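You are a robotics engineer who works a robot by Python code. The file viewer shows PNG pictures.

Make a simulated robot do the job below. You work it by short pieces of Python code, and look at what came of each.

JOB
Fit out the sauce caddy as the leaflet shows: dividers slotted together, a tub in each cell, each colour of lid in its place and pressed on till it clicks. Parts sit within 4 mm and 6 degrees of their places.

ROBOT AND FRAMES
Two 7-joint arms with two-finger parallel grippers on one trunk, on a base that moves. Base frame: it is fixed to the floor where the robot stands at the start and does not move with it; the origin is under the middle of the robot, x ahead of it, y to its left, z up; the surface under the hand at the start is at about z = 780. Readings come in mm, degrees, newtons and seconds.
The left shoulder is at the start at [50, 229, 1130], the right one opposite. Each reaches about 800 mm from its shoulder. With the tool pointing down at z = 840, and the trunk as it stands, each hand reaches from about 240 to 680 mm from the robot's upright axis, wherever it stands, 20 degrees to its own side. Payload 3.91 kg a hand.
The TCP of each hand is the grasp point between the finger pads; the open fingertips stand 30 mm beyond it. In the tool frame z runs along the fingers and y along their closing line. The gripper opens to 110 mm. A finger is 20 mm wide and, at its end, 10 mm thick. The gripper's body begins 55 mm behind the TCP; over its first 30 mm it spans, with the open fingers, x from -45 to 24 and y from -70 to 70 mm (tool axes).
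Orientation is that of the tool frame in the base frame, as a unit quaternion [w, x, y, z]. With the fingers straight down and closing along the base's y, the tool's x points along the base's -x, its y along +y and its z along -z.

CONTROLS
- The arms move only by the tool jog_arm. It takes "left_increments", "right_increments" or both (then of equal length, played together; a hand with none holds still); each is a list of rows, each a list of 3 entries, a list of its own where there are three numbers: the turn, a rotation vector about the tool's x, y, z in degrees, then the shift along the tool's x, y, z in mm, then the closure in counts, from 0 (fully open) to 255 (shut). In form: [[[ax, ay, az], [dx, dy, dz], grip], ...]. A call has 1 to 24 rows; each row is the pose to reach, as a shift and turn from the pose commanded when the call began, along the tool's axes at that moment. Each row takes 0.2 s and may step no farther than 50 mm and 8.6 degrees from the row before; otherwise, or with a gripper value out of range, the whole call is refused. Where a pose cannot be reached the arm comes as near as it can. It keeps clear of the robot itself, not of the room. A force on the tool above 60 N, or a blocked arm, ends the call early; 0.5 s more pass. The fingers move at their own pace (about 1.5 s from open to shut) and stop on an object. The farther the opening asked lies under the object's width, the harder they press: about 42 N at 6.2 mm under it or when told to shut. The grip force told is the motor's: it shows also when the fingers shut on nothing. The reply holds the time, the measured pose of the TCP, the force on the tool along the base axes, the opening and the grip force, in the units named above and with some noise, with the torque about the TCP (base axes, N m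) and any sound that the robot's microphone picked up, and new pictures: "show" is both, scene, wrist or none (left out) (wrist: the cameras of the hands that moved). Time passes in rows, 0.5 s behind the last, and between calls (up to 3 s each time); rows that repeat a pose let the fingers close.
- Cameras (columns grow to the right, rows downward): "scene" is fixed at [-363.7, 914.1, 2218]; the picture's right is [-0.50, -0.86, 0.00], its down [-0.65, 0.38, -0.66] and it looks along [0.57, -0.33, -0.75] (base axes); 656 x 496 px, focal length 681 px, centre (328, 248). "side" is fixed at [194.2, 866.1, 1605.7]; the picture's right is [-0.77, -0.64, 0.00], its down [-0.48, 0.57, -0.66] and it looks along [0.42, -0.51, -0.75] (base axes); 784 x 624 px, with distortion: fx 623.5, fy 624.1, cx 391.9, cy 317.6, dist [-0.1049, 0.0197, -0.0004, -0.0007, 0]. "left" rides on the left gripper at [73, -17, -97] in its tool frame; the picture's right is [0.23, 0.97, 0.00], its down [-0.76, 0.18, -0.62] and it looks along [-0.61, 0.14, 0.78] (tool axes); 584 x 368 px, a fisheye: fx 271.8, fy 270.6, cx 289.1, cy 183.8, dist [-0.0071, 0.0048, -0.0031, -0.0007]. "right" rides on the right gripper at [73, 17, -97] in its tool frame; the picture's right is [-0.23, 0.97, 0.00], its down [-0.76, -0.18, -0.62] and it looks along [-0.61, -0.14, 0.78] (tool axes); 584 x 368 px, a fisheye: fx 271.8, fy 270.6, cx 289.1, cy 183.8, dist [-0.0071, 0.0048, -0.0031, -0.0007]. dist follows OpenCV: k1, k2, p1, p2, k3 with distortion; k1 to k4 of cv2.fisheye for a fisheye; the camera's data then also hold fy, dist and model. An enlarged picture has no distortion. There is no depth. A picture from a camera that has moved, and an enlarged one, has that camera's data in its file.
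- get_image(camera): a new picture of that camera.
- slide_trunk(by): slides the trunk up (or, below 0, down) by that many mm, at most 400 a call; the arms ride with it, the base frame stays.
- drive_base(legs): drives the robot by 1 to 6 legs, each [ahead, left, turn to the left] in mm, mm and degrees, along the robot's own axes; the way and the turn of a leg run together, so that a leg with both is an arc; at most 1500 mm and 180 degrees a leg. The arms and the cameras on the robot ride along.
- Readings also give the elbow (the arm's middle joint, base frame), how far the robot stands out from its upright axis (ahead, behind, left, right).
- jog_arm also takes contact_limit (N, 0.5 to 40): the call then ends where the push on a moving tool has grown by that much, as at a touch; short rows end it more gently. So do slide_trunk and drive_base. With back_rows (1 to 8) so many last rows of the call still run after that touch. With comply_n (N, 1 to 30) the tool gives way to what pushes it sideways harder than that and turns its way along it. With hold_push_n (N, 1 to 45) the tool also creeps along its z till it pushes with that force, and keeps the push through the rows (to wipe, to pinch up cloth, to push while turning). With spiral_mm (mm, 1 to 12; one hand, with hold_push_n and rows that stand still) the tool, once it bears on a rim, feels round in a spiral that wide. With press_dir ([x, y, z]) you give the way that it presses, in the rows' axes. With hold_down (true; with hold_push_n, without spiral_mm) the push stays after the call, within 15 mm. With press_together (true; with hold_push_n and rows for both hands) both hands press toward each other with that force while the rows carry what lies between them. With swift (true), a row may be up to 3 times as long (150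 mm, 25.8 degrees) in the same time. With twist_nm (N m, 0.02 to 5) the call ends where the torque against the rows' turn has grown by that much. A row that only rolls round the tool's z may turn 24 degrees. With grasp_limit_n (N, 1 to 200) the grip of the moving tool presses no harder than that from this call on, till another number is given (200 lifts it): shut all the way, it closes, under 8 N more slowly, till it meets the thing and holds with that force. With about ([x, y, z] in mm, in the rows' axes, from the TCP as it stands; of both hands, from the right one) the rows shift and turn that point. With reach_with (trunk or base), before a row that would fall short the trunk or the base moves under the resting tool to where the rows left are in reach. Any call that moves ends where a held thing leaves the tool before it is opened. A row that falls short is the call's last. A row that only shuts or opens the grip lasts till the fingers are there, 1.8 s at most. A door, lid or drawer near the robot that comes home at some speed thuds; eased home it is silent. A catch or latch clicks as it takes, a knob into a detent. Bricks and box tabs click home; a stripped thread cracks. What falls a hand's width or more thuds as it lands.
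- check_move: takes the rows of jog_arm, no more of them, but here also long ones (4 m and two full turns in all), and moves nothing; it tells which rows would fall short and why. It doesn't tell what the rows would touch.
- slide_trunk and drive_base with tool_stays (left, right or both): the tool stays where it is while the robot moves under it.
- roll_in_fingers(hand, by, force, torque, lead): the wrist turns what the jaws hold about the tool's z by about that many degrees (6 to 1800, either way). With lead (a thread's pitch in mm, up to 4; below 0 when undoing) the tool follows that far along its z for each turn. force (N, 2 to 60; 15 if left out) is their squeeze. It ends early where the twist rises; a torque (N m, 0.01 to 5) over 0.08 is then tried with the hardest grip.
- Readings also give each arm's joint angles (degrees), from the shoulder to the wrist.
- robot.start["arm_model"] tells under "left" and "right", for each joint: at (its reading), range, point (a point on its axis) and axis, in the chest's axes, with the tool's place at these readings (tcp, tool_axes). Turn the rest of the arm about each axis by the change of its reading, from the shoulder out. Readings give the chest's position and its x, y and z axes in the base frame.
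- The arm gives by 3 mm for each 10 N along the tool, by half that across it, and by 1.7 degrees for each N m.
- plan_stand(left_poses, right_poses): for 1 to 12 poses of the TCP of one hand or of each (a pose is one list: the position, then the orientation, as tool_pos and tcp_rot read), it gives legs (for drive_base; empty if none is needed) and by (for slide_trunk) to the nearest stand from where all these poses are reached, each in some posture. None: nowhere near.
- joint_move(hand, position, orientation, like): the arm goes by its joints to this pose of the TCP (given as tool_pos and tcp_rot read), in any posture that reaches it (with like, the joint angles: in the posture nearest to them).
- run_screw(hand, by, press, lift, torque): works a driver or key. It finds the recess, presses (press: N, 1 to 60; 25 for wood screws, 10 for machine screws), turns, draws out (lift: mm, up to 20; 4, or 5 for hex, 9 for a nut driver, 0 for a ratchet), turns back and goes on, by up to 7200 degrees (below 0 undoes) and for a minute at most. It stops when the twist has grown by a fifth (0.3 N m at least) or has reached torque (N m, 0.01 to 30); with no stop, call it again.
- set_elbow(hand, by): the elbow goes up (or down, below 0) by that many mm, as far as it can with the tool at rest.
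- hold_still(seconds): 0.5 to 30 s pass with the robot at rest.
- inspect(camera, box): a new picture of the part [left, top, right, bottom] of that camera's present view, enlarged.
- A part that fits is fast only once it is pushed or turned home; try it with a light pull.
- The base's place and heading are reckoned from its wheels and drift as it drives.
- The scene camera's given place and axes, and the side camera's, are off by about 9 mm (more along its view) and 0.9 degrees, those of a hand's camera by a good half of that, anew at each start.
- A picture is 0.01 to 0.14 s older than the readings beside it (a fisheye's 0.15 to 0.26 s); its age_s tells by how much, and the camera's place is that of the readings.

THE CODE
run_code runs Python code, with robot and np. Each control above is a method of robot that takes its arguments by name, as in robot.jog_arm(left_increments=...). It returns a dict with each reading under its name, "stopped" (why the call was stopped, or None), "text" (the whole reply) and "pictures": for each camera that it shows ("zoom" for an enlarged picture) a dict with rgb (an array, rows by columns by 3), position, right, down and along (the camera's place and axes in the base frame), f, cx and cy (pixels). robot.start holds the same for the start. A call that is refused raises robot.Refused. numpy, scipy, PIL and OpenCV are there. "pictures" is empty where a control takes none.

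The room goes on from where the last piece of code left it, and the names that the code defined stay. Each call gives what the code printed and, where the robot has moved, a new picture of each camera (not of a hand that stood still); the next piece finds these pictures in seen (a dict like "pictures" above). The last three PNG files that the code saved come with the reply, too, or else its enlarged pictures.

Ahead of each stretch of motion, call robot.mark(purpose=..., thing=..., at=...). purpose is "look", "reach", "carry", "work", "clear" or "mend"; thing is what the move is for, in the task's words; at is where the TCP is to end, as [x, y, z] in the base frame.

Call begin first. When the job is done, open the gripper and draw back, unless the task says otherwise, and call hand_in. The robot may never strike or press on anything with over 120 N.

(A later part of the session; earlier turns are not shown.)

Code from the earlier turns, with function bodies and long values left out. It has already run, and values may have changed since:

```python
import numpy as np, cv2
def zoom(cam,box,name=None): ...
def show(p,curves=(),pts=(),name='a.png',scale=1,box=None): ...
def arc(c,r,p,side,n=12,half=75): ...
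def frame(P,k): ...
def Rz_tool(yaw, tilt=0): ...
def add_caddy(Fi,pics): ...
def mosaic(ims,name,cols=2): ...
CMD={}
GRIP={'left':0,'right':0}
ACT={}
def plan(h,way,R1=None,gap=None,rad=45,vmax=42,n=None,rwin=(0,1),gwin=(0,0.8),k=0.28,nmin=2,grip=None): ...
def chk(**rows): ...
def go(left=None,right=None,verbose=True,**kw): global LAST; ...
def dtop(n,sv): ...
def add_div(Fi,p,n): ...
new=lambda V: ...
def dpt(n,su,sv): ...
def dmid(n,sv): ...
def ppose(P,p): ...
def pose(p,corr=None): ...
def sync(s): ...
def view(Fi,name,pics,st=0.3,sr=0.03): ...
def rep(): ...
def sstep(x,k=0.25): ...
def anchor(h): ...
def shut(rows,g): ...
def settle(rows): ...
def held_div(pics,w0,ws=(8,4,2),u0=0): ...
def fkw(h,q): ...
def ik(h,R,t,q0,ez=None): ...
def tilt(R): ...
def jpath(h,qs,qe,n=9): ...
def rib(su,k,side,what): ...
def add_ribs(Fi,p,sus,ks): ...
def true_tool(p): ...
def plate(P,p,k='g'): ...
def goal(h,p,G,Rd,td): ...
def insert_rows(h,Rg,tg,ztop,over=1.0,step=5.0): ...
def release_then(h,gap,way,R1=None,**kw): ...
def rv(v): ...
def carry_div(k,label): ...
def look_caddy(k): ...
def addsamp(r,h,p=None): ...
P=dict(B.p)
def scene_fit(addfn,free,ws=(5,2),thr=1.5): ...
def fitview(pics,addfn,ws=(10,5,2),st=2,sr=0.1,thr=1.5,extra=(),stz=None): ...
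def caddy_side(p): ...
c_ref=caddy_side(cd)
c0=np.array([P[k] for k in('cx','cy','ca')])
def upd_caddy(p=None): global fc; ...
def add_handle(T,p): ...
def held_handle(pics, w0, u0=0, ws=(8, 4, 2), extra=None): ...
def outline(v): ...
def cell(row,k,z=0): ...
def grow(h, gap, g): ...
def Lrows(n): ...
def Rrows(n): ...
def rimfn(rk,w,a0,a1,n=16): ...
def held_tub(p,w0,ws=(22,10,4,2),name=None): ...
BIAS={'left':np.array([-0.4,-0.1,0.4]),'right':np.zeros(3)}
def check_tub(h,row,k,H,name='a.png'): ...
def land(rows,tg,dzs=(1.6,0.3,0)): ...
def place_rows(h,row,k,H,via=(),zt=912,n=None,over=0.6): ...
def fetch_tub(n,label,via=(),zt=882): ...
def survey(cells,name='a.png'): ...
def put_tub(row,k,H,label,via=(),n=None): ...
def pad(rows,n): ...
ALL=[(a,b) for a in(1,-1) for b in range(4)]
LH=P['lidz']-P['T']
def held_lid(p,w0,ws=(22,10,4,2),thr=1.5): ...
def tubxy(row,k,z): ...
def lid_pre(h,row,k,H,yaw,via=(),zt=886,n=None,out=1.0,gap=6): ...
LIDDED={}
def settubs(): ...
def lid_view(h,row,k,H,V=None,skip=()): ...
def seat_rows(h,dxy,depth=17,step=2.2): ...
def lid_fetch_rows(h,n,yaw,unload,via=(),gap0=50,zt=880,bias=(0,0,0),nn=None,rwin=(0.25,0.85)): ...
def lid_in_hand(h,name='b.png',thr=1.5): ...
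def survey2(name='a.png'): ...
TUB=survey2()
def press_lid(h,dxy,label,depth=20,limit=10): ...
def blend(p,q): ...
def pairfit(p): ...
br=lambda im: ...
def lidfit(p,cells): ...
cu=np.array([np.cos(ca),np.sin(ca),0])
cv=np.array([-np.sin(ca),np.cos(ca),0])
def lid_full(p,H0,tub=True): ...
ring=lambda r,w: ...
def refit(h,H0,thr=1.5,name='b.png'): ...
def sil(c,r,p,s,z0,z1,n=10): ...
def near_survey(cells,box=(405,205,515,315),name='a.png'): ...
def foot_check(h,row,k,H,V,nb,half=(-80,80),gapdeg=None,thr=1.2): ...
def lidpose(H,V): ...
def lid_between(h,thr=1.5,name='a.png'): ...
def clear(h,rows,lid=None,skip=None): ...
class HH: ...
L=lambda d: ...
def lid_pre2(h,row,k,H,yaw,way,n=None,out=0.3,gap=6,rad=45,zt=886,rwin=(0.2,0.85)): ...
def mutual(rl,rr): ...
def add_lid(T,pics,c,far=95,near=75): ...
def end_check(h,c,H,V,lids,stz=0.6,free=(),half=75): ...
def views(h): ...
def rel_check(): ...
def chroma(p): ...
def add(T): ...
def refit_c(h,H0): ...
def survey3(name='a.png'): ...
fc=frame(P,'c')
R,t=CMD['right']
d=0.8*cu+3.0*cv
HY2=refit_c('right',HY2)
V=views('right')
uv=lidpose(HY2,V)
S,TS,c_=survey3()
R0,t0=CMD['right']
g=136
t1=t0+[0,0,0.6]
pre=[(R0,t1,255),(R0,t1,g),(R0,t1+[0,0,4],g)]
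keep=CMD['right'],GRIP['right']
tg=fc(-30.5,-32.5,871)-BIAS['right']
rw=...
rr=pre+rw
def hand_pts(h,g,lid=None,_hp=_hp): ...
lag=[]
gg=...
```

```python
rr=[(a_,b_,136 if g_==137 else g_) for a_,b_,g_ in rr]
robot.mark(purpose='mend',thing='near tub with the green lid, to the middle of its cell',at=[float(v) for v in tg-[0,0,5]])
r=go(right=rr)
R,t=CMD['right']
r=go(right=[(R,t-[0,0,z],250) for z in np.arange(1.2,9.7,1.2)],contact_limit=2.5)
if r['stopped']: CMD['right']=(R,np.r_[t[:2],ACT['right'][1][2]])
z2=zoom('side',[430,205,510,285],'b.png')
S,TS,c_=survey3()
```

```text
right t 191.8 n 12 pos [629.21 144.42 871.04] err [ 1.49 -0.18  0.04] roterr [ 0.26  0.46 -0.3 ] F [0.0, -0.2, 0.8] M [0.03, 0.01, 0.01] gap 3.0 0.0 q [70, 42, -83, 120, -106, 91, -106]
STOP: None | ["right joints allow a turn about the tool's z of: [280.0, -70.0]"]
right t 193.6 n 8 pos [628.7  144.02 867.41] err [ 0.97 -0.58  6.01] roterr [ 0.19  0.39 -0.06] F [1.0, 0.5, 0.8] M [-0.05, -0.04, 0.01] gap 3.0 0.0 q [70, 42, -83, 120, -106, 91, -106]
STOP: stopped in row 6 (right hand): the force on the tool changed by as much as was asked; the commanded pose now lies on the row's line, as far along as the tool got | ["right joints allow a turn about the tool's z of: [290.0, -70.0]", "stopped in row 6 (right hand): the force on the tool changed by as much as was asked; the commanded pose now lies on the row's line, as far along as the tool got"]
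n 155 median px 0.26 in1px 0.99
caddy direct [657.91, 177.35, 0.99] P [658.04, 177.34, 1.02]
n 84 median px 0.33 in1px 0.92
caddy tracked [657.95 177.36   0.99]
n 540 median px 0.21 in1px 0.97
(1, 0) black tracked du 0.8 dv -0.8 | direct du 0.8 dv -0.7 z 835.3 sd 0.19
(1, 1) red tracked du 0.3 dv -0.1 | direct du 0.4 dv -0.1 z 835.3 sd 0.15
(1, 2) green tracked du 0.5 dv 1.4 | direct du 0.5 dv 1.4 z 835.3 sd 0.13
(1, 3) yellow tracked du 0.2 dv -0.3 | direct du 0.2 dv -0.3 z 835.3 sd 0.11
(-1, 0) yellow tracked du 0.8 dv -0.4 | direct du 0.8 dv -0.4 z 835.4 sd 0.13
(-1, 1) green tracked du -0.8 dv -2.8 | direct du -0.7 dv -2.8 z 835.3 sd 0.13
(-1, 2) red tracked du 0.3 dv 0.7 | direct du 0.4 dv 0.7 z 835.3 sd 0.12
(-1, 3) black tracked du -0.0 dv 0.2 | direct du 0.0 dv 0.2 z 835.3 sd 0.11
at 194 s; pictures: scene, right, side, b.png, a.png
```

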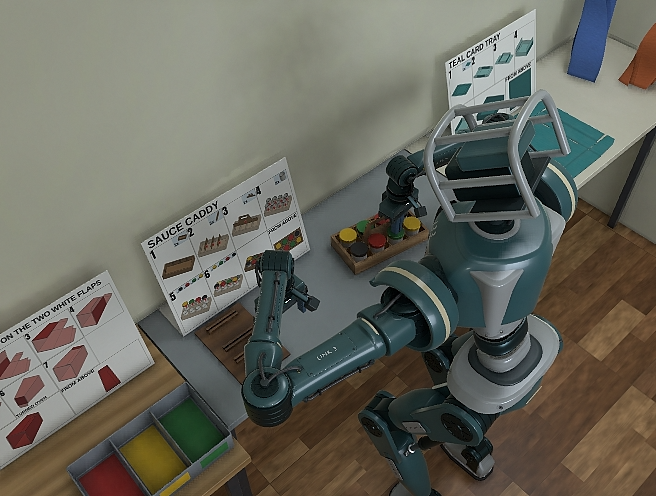

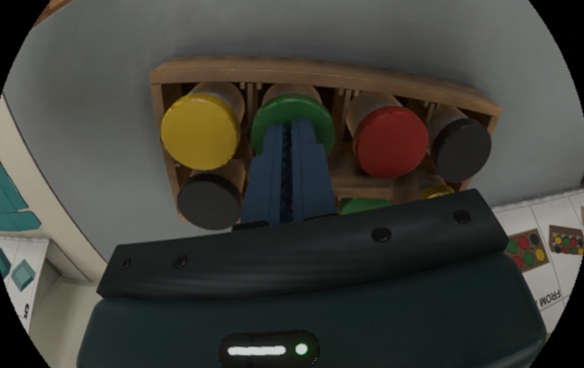

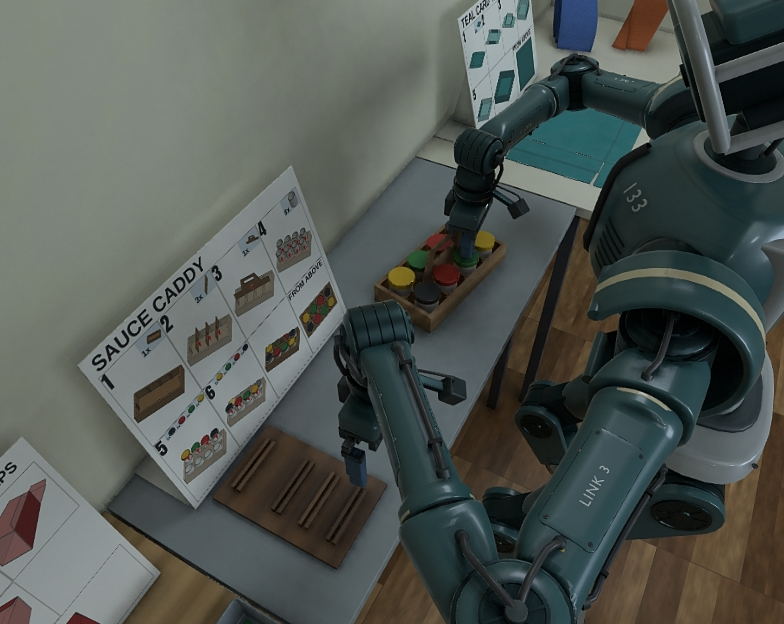

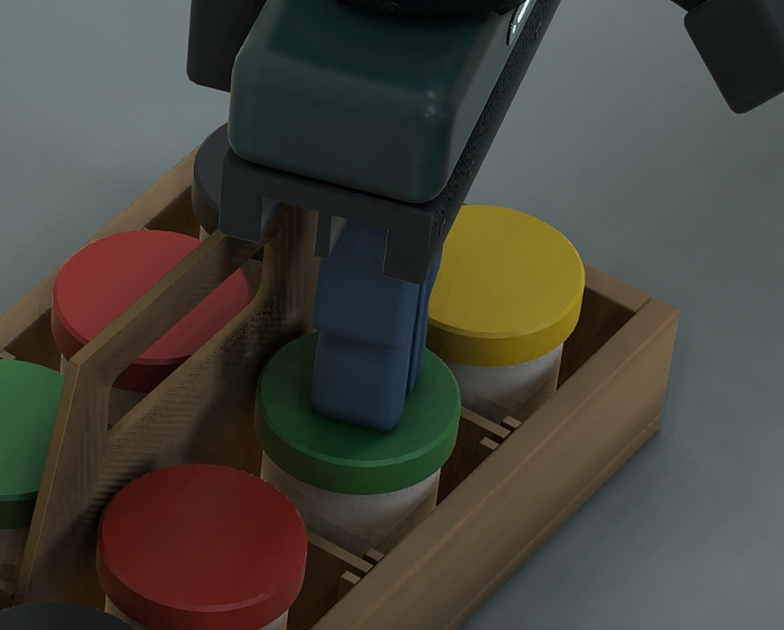

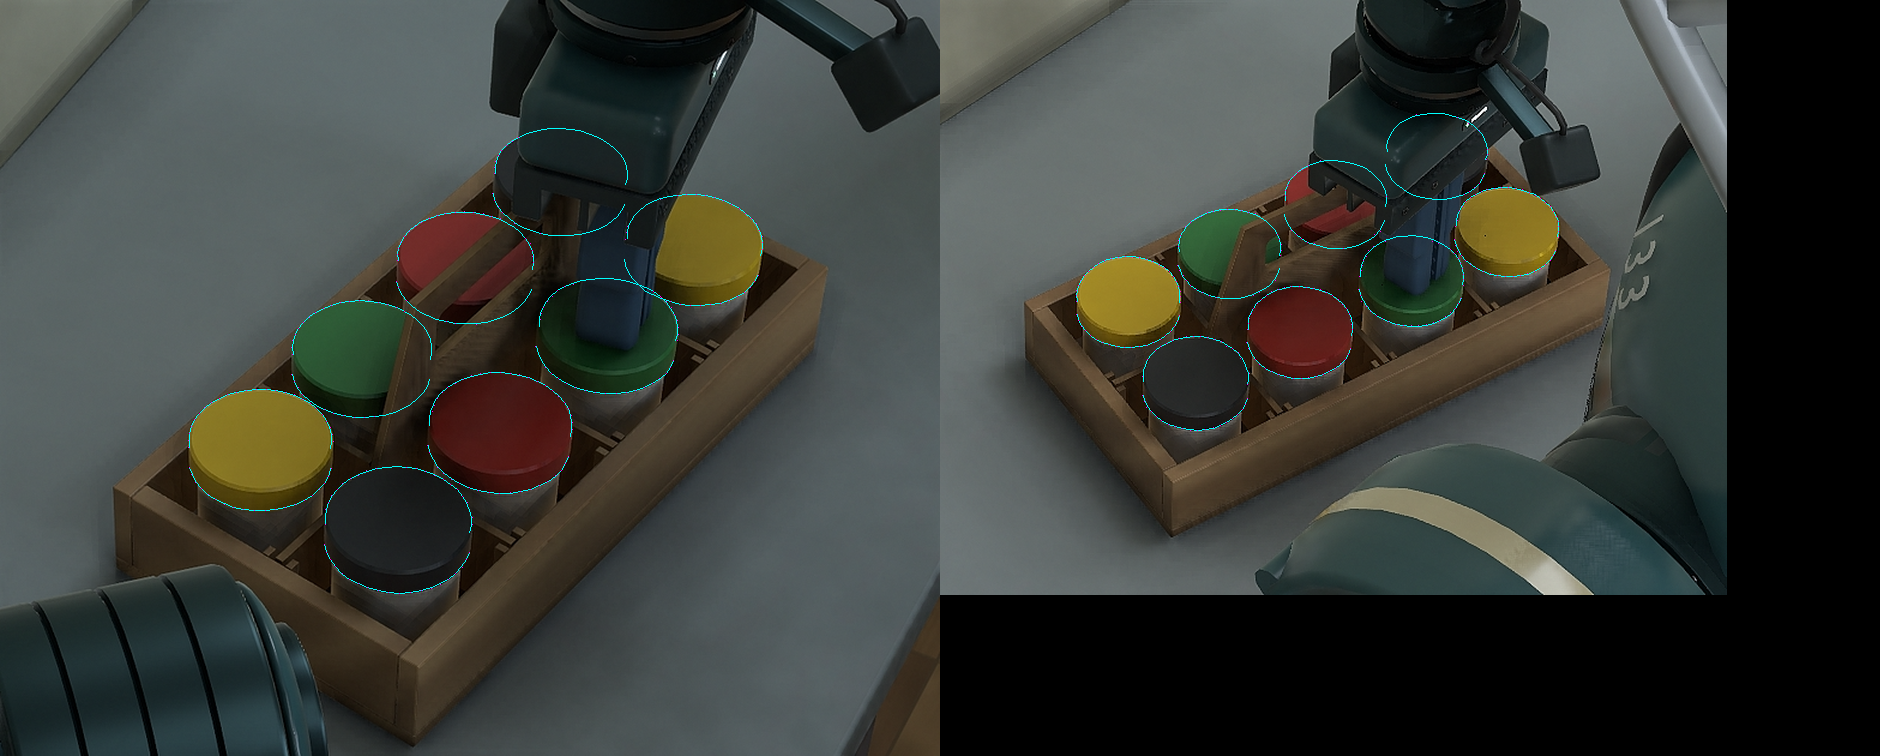

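```python
R,t=CMD['right']; d=0.6*cu+3.0*cv; dz=np.array([0,0,0.9])
r=go(right=[(R,t-dz,250),(R,t-dz+0.3*d,250),(R,t-dz+0.7*d,250),(R,t-dz+d,250)])
S,TS,c_=survey3()
```

```text
right t 194.8 n 4 pos [630.01 147.17 867.21] err [ 1.74 -0.43  0.7 ] roterr [ 0.2   0.39 -0.18] F [-1.4, -1.3, 3.9] M [-0.05, 0.02, 0.02] gap 3.2 0.4 q [70, 42, -83, 119, -106, 91, -106]
STOP: None | ["right joints allow a turn about the tool's z of: [290.0, -70.0]"]
n 151 median px 0.28 in1px 0.98
caddy direct [657.91, 177.36, 0.99] P [658.04, 177.34, 1.02]
n 80 median px 0.33 in1px 0.93
caddy tracked [657.95 177.35   0.99]
n 539 median px 0.21 in1px 0.96
(1, 0) black tracked du 0.9 dv -1.1 | direct du 1.0 dv -1.1 z 835.2 sd 0.19
(1, 1) red tracked du 0.3 dv -0.1 | direct du 0.4 dv -0.1 z 835.3 sd 0.15
(1, 2) green tracked du 0.5 dv 1.5 | direct du 0.6 dv 1.5 z 835.3 sd 0.13
(1, 3) yellow tracked du 0.2 dv -0.3 | direct du 0.2 dv -0.3 z 835.3 sd 0.11
(-1, 0) yellow tracked du 0.7 dv -0.3 | direct du 0.8 dv -0.3 z 835.4 sd 0.13
(-1, 1) green tracked du 0.0 dv -0.0 | direct du 0.1 dv -0.0 z 835.3 sd 0.13
(-1, 2) red tracked du 0.3 dv 0.8 | direct du 0.4 dv 0.7 z 835.3 sd 0.12
(-1, 3) black tracked du -0.0 dv 0.2 | direct du 0.0 dv 0.2 z 835.3 sd 0.11
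at 195 s; pictures: scene, side, a.png
```

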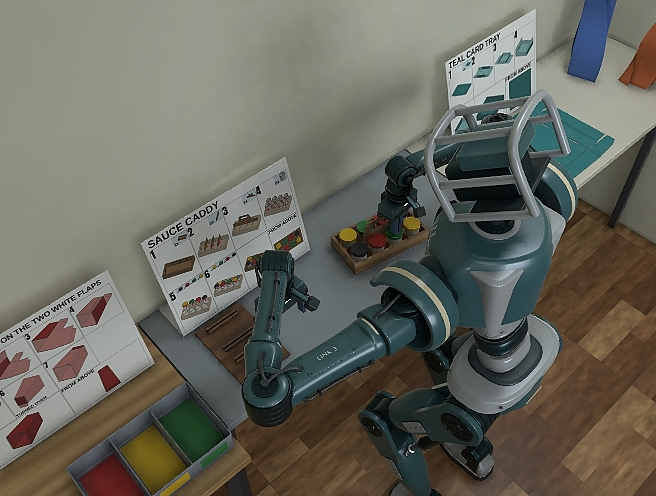

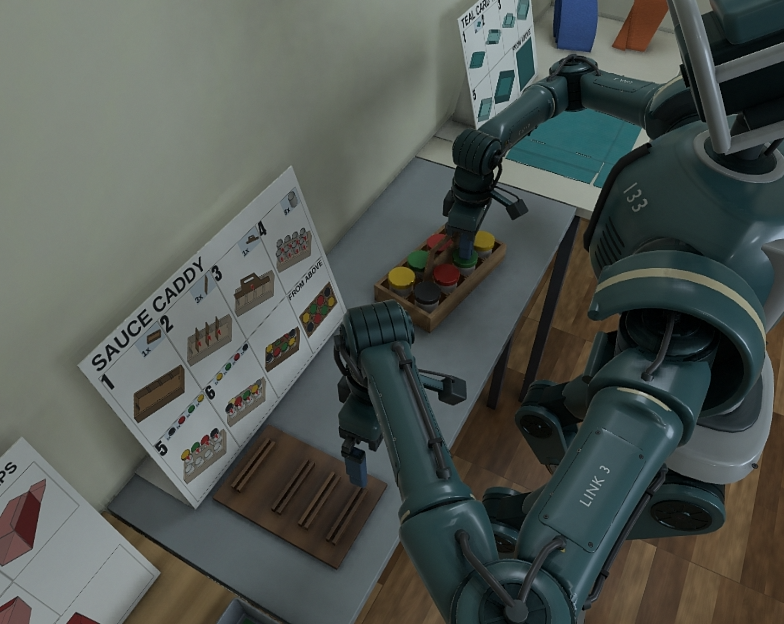

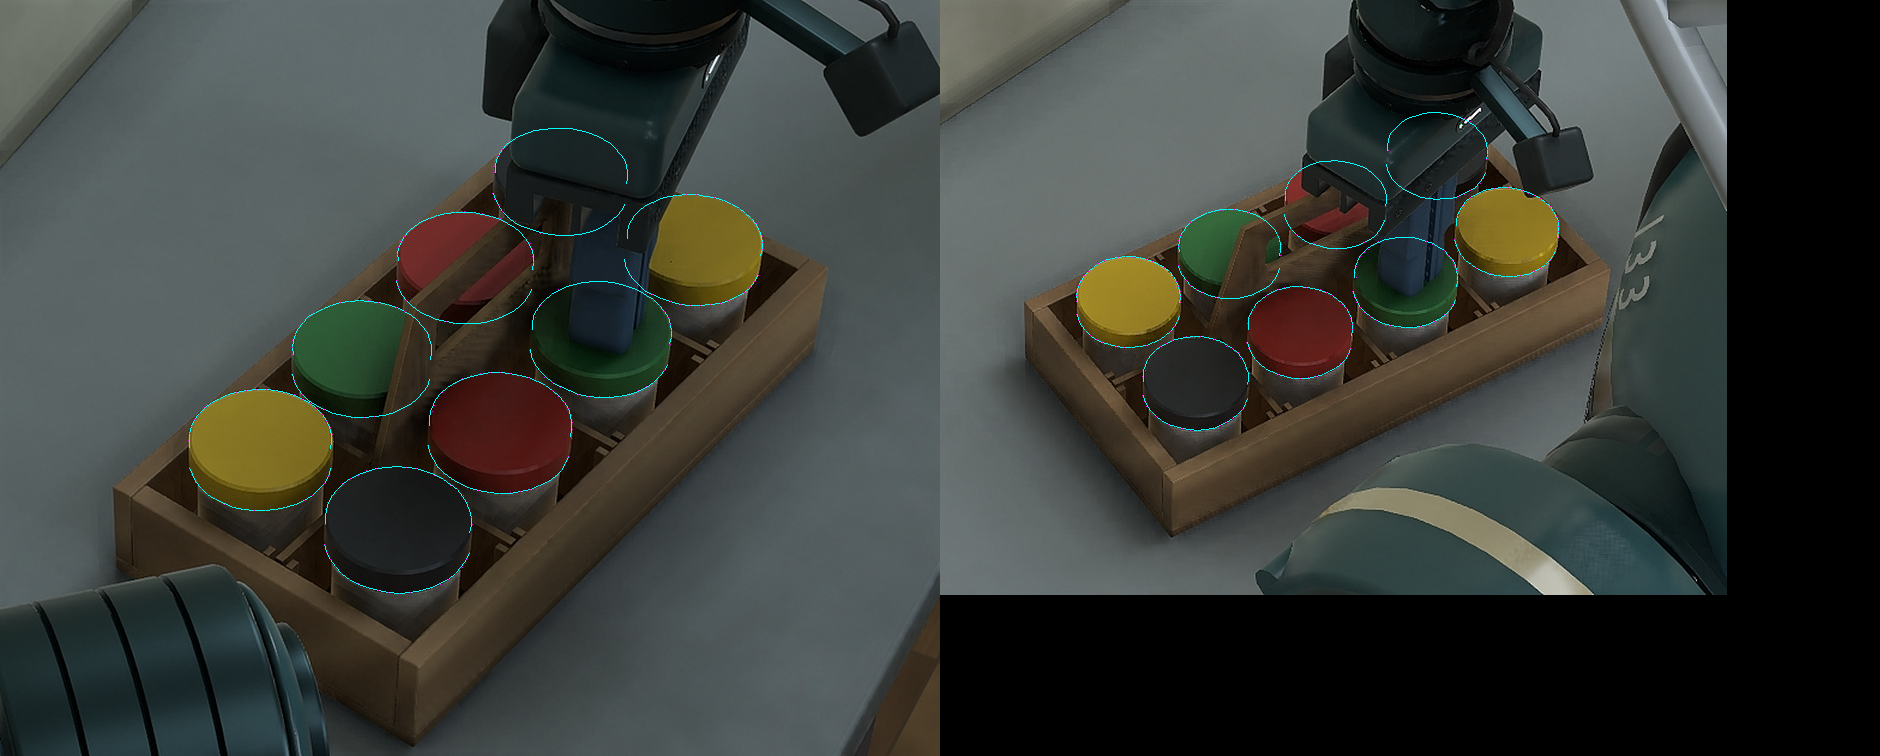

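```python
R0,t0=CMD['right']; restR=np.array([590.,-10.,955.])
pre=[(R0,t0+[0,0,2.5],250)]
keep=CMD['right']; CMD['right']=(R0,t0+[0,0,2.5])
rr=pre+plan('right',[[t0[0]-2,t0[1],915],restR],Rz_tool(10),grip=0,gwin=(0.3,0.85),rwin=(0.3,1),rad=[30],vmax=36,k=0.33,n=11)
CMD['right']=keep
rr=[(a_,b_,250 if g_>238 else g_) for a_,b_,g_ in rr]
clear('right',rr,skip=(-1,1)); c=chk(right=rr); assert 'every row' in c['text']
robot.mark(purpose='clear',thing='finished sauce caddy',at=[float(v) for v in restR])
r=go(right=rr)
S,TS,c_=survey3()
z=zoom('side',[365,195,515,335],'b.png'); z=zoom('side',[140,230,360,500],'c.png')
```

```text
0 [628.3 147.6 869. ] yaw 18 250 handle 12.2 tubs 20.0 leaflet 179
1 [628.2 147.6 870.7] yaw 18 250 handle 12.3 tubs 20.2 leaflet 180
2 [627.8 147.6 880.9] yaw 18 250 handle 12.8 tubs 21.9 leaflet 181
3 [626.2 144.7 901.9] yaw 18 250 handle 15.9 tubs 30.9 leaflet 186
4 [621.3 125.9 920. ] yaw 18 221 handle 18.4 tubs 44.1 leaflet 200
5 [615.3  99.8 927.1] yaw 17 180 handle 30.7 tubs 56.6 leaflet 223
6 [609.2  73.6 933.8] yaw 15 138 handle 45.7 tubs 63.5 leaflet 248
7 [603.2  47.3 940.4] yaw 14 97 handle 58.6 tubs 70.1 leaflet 273
8 [597.2  21.5 947. ] yaw 13 56 handle 72.4 tubs 77.4 leaflet 299
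9 [592.6   1.3 952.1] yaw 12 14 handle 85.8 tubs 84.9 leaflet 322
10 [590.4  -8.4 954.6] yaw 10 0 handle 95.6 tubs 90.7 leaflet 337
11 [590. -10. 955.] yaw 10 0 handle 99.7 tubs 93.3 leaflet 342
every row is in reach
right t 197.5 n 12 pos [589.65 -10.96 953.31] err [-0.35 -0.96 -1.69] roterr [ 0.09  0.29 -0.33] F [0.0, 0.2, 0.4] M [0.0, 0.01, 0.0] gap 109.7 0.2 q [74, 78, -72, 141, -90, 94, -112]
STOP: None | ["right joints allow a turn about the tool's z of: [280.0, -60.0]"]
n 173 median px 0.22 in1px 0.97
caddy direct [657.99, 177.38, 1.01] P [658.04, 177.34, 1.02]
n 86 median px 0.27 in1px 0.95
caddy tracked [657.98 177.34   1.  ]
n 632 median px 0.16 in1px 0.97
(1, 0) black tracked du 0.6 dv -0.7 | direct du 0.6 dv -0.7 z 835.3 sd 0.14
(1, 1) red tracked du 0.3 dv -0.1 | direct du 0.3 dv -0.2 z 835.3 sd 0.14
(1, 2) green tracked du 0.5 dv 1.5 | direct du 0.5 dv 1.4 z 835.3 sd 0.13
(1, 3) yellow tracked du 0.2 dv -0.3 | direct du 0.2 dv -0.3 z 835.3 sd 0.11
(-1, 0) yellow tracked du 0.8 dv -0.3 | direct du 0.8 dv -0.3 z 835.3 sd 0.13
(-1, 1) green tracked du -0.1 dv -0.1 | direct du -0.1 dv -0.1 z 835.3 sd 0.12
(-1, 2) red tracked du 0.3 dv 0.7 | direct du 0.3 dv 0.7 z 835.3 sd 0.12
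(-1, 3) black tracked du 0.0 dv 0.3 | direct du 0.0 dv 0.2 z 835.3 sd 0.11
at 197 s; pictures: scene, right, side, a.png, b.png, c.png
```

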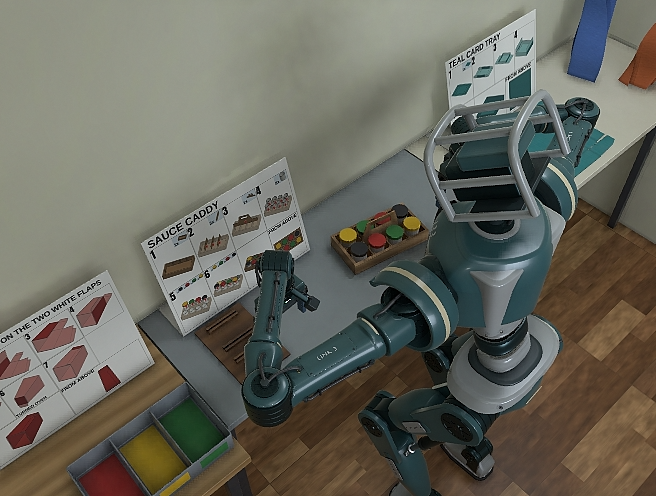

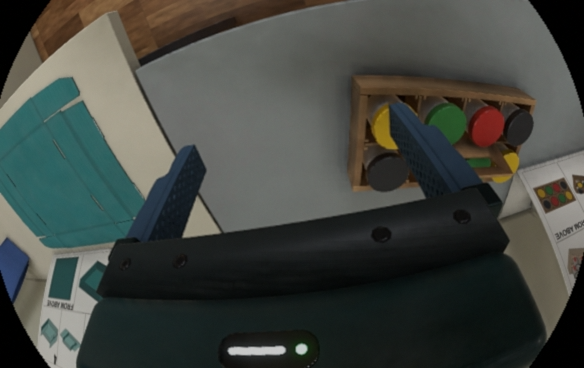

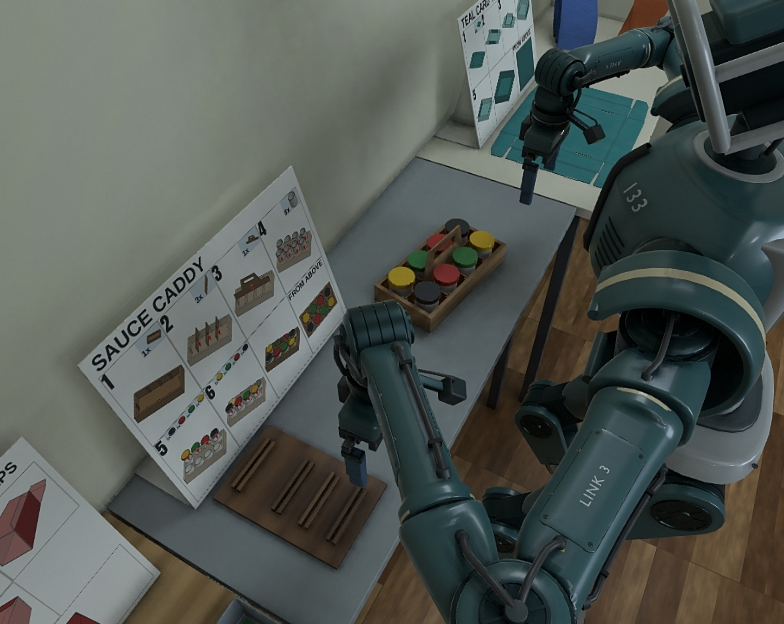

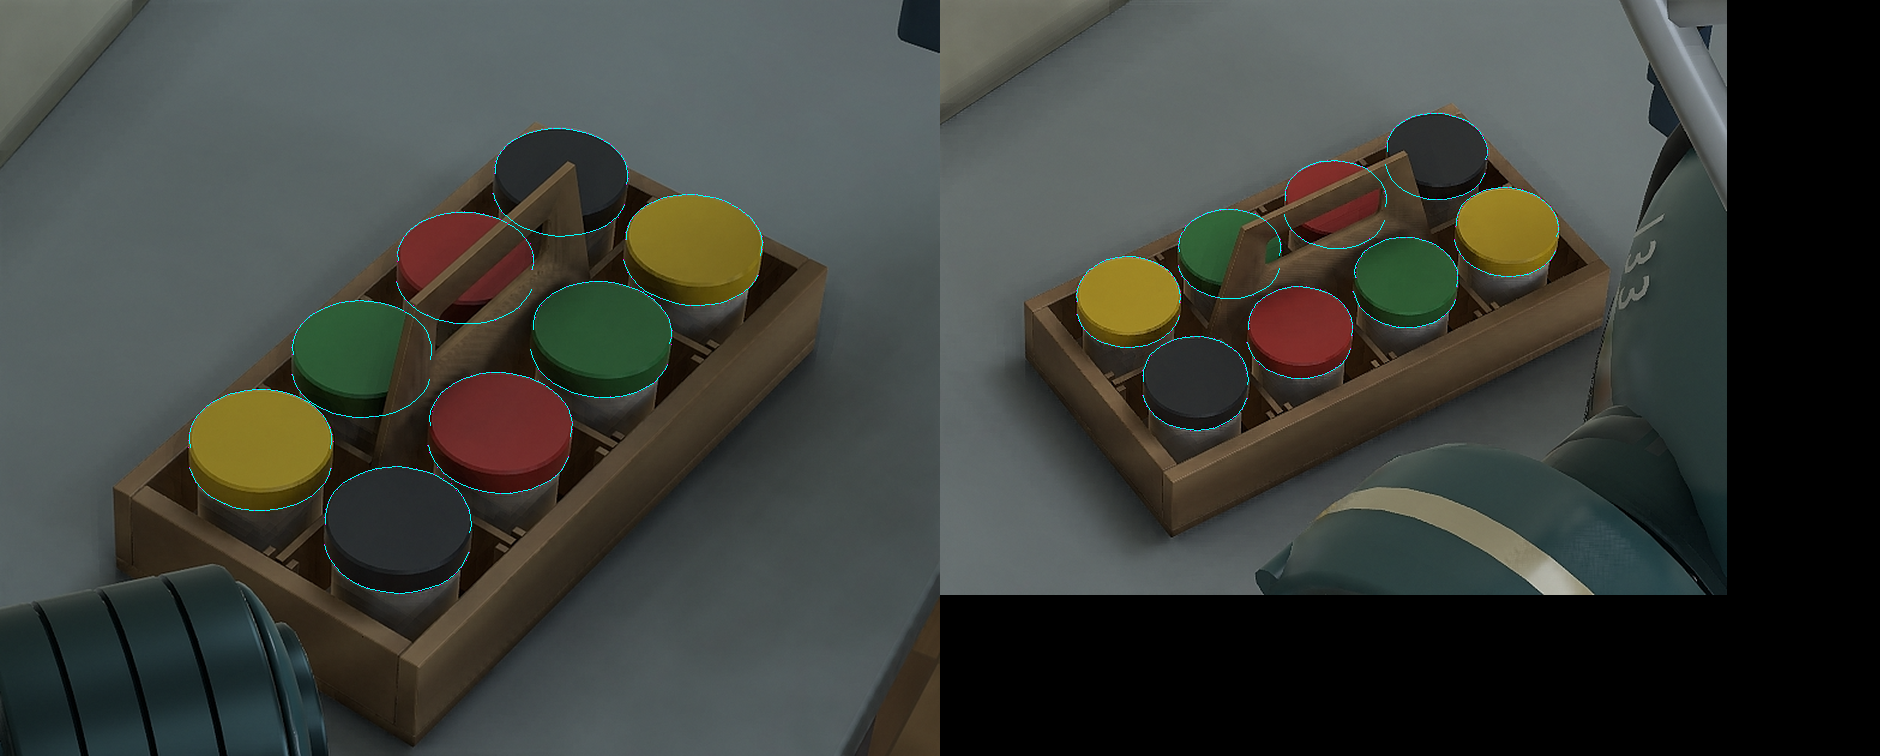

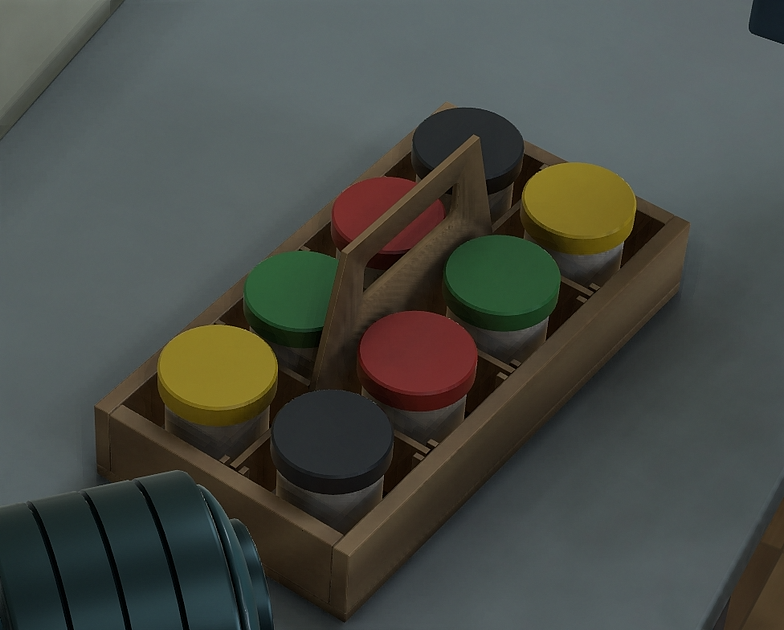

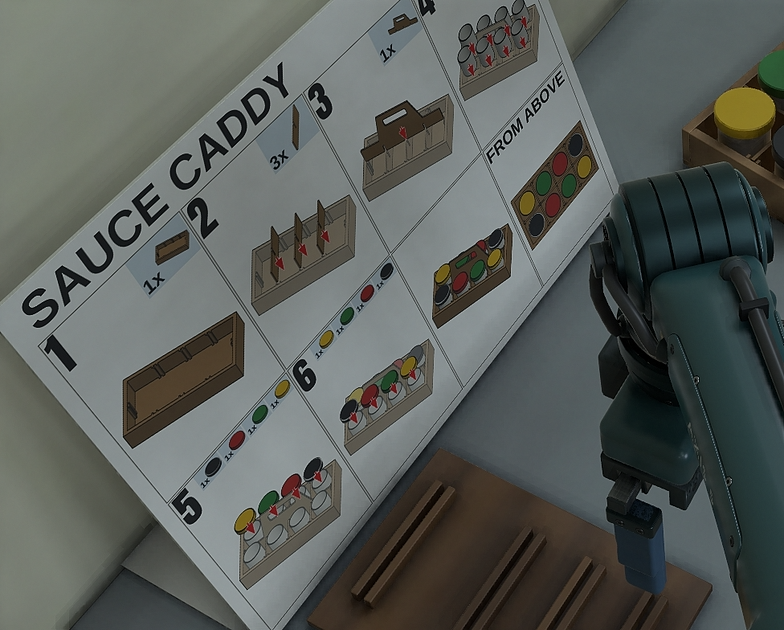

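```python
p=zoom('side',[365,195,515,335]); q=zoom('scene',[325,185,440,285]); fr={}
for row,k in ALL:
    n=f'q{row}{k}'; P[n+'x'],P[n+'y']=TS.p[n+'x'],TS.p[n+'y']; P[f'z{row}{k}']=835.3; P[f'ta{row}{k}']=0.; P[f'tb{row}{k}']=0.
    fr.update({n+'x':2,n+'y':2,f'z{row}{k}':2,f'ta{row}{k}':4,f'tb{row}{k}':4})
def tarc(P,p,row,k,dz,r,side,n,half):
    c=np.array([P[f'q{row}{k}x'],P[f'q{row}{k}y'],P[f'z{row}{k}']]); Q=rv([P[f'ta{row}{k}'],P[f'tb{row}{k}'],0])
    return tuple((X-c)@Q.T+c for X in arc(c+[0,0,dz],r,p,side,n,half))
def add(T):
    for row,k in ALL:
        T.edge([p,q],lambda P,p,row=row,k=k:tarc(P,p,row,k,0.3,23.5,'far',36,100))
        T.edge([p,q],lambda P,p,row=row,k=k:tarc(P,p,row,k,-LH,23.7,'near',30,80))
T=scene_fit(add,fr,ws=(4,2,1.5),thr=2.5)
for row,k in ALL: print((row,k),LIDDED[(row,k)],'z %.1f+-%.1f'%(T.p[f'z{row}{k}'],T.sd[f'z{row}{k}']),'tilt %.1f %.1f (+-%.1f)'%(T.p[f'ta{row}{k}'],T.p[f'tb{row}{k}'],max(T.sd[f'ta{row}{k}'],T.sd[f'tb{row}{k}'])))
Hh=[np.array([fc(u,v,883) for v in (-50,50)]) for u in (-1.6,1.6)]
mosaic([show(p,Hh),show(q,Hh)],'a.png')
```

```text
n 901 median px 0.14 in1px 0.96
(1, 0) black z 835.6+-0.3 tilt 0.2 0.0 (+-0.3)
(1, 1) red z 835.4+-0.4 tilt -0.5 0.9 (+-0.4)
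(1, 2) green z 835.4+-0.4 tilt -0.4 0.6 (+-0.4)
(1, 3) yellow z 835.5+-0.3 tilt -0.2 -0.0 (+-0.3)
(-1, 0) yellow z 835.3+-0.2 tilt -0.0 0.0 (+-0.3)
(-1, 1) green z 835.3+-0.3 tilt -0.2 0.3 (+-0.3)
(-1, 2) red z 835.2+-0.3 tilt -0.3 0.4 (+-0.3)
(-1, 3) black z 835.6+-0.3 tilt 0.1 -0.1 (+-0.3)
at 197 s; pictures: a.png
```

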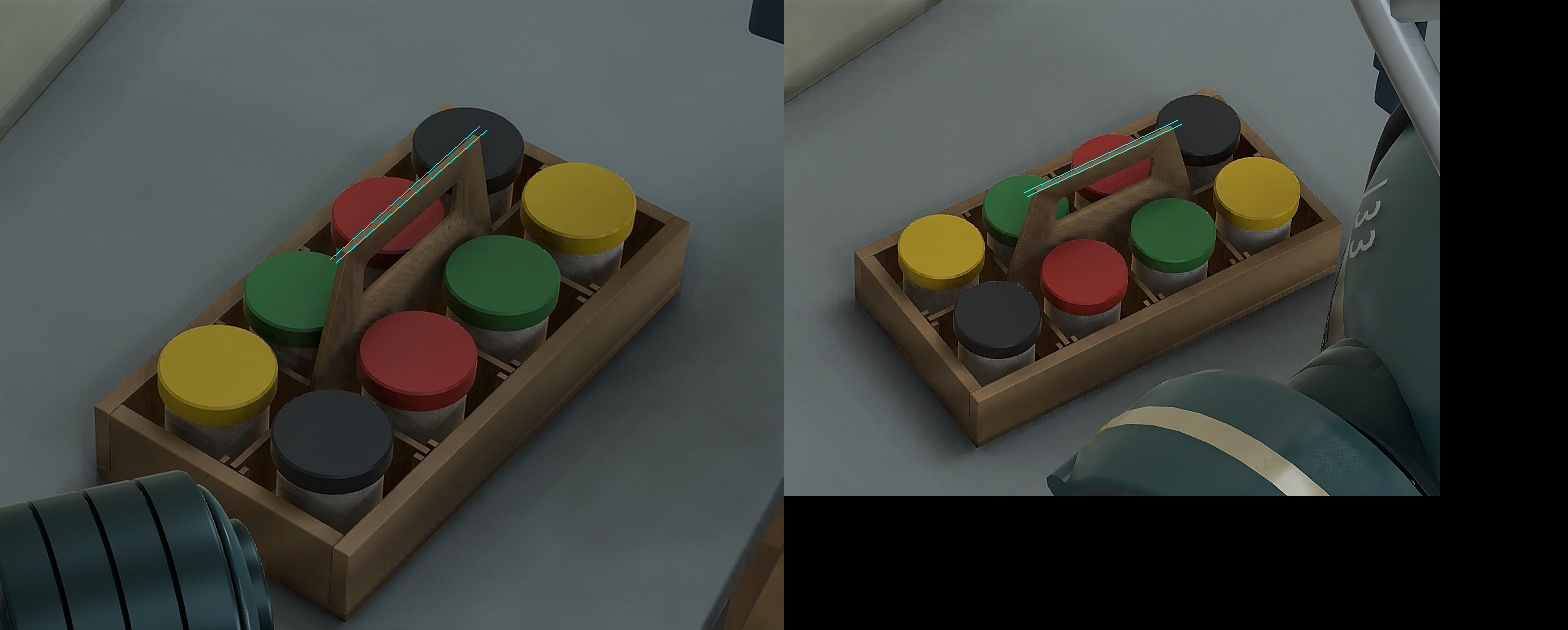

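Request:
hand_in()

```text
Handed in.
```

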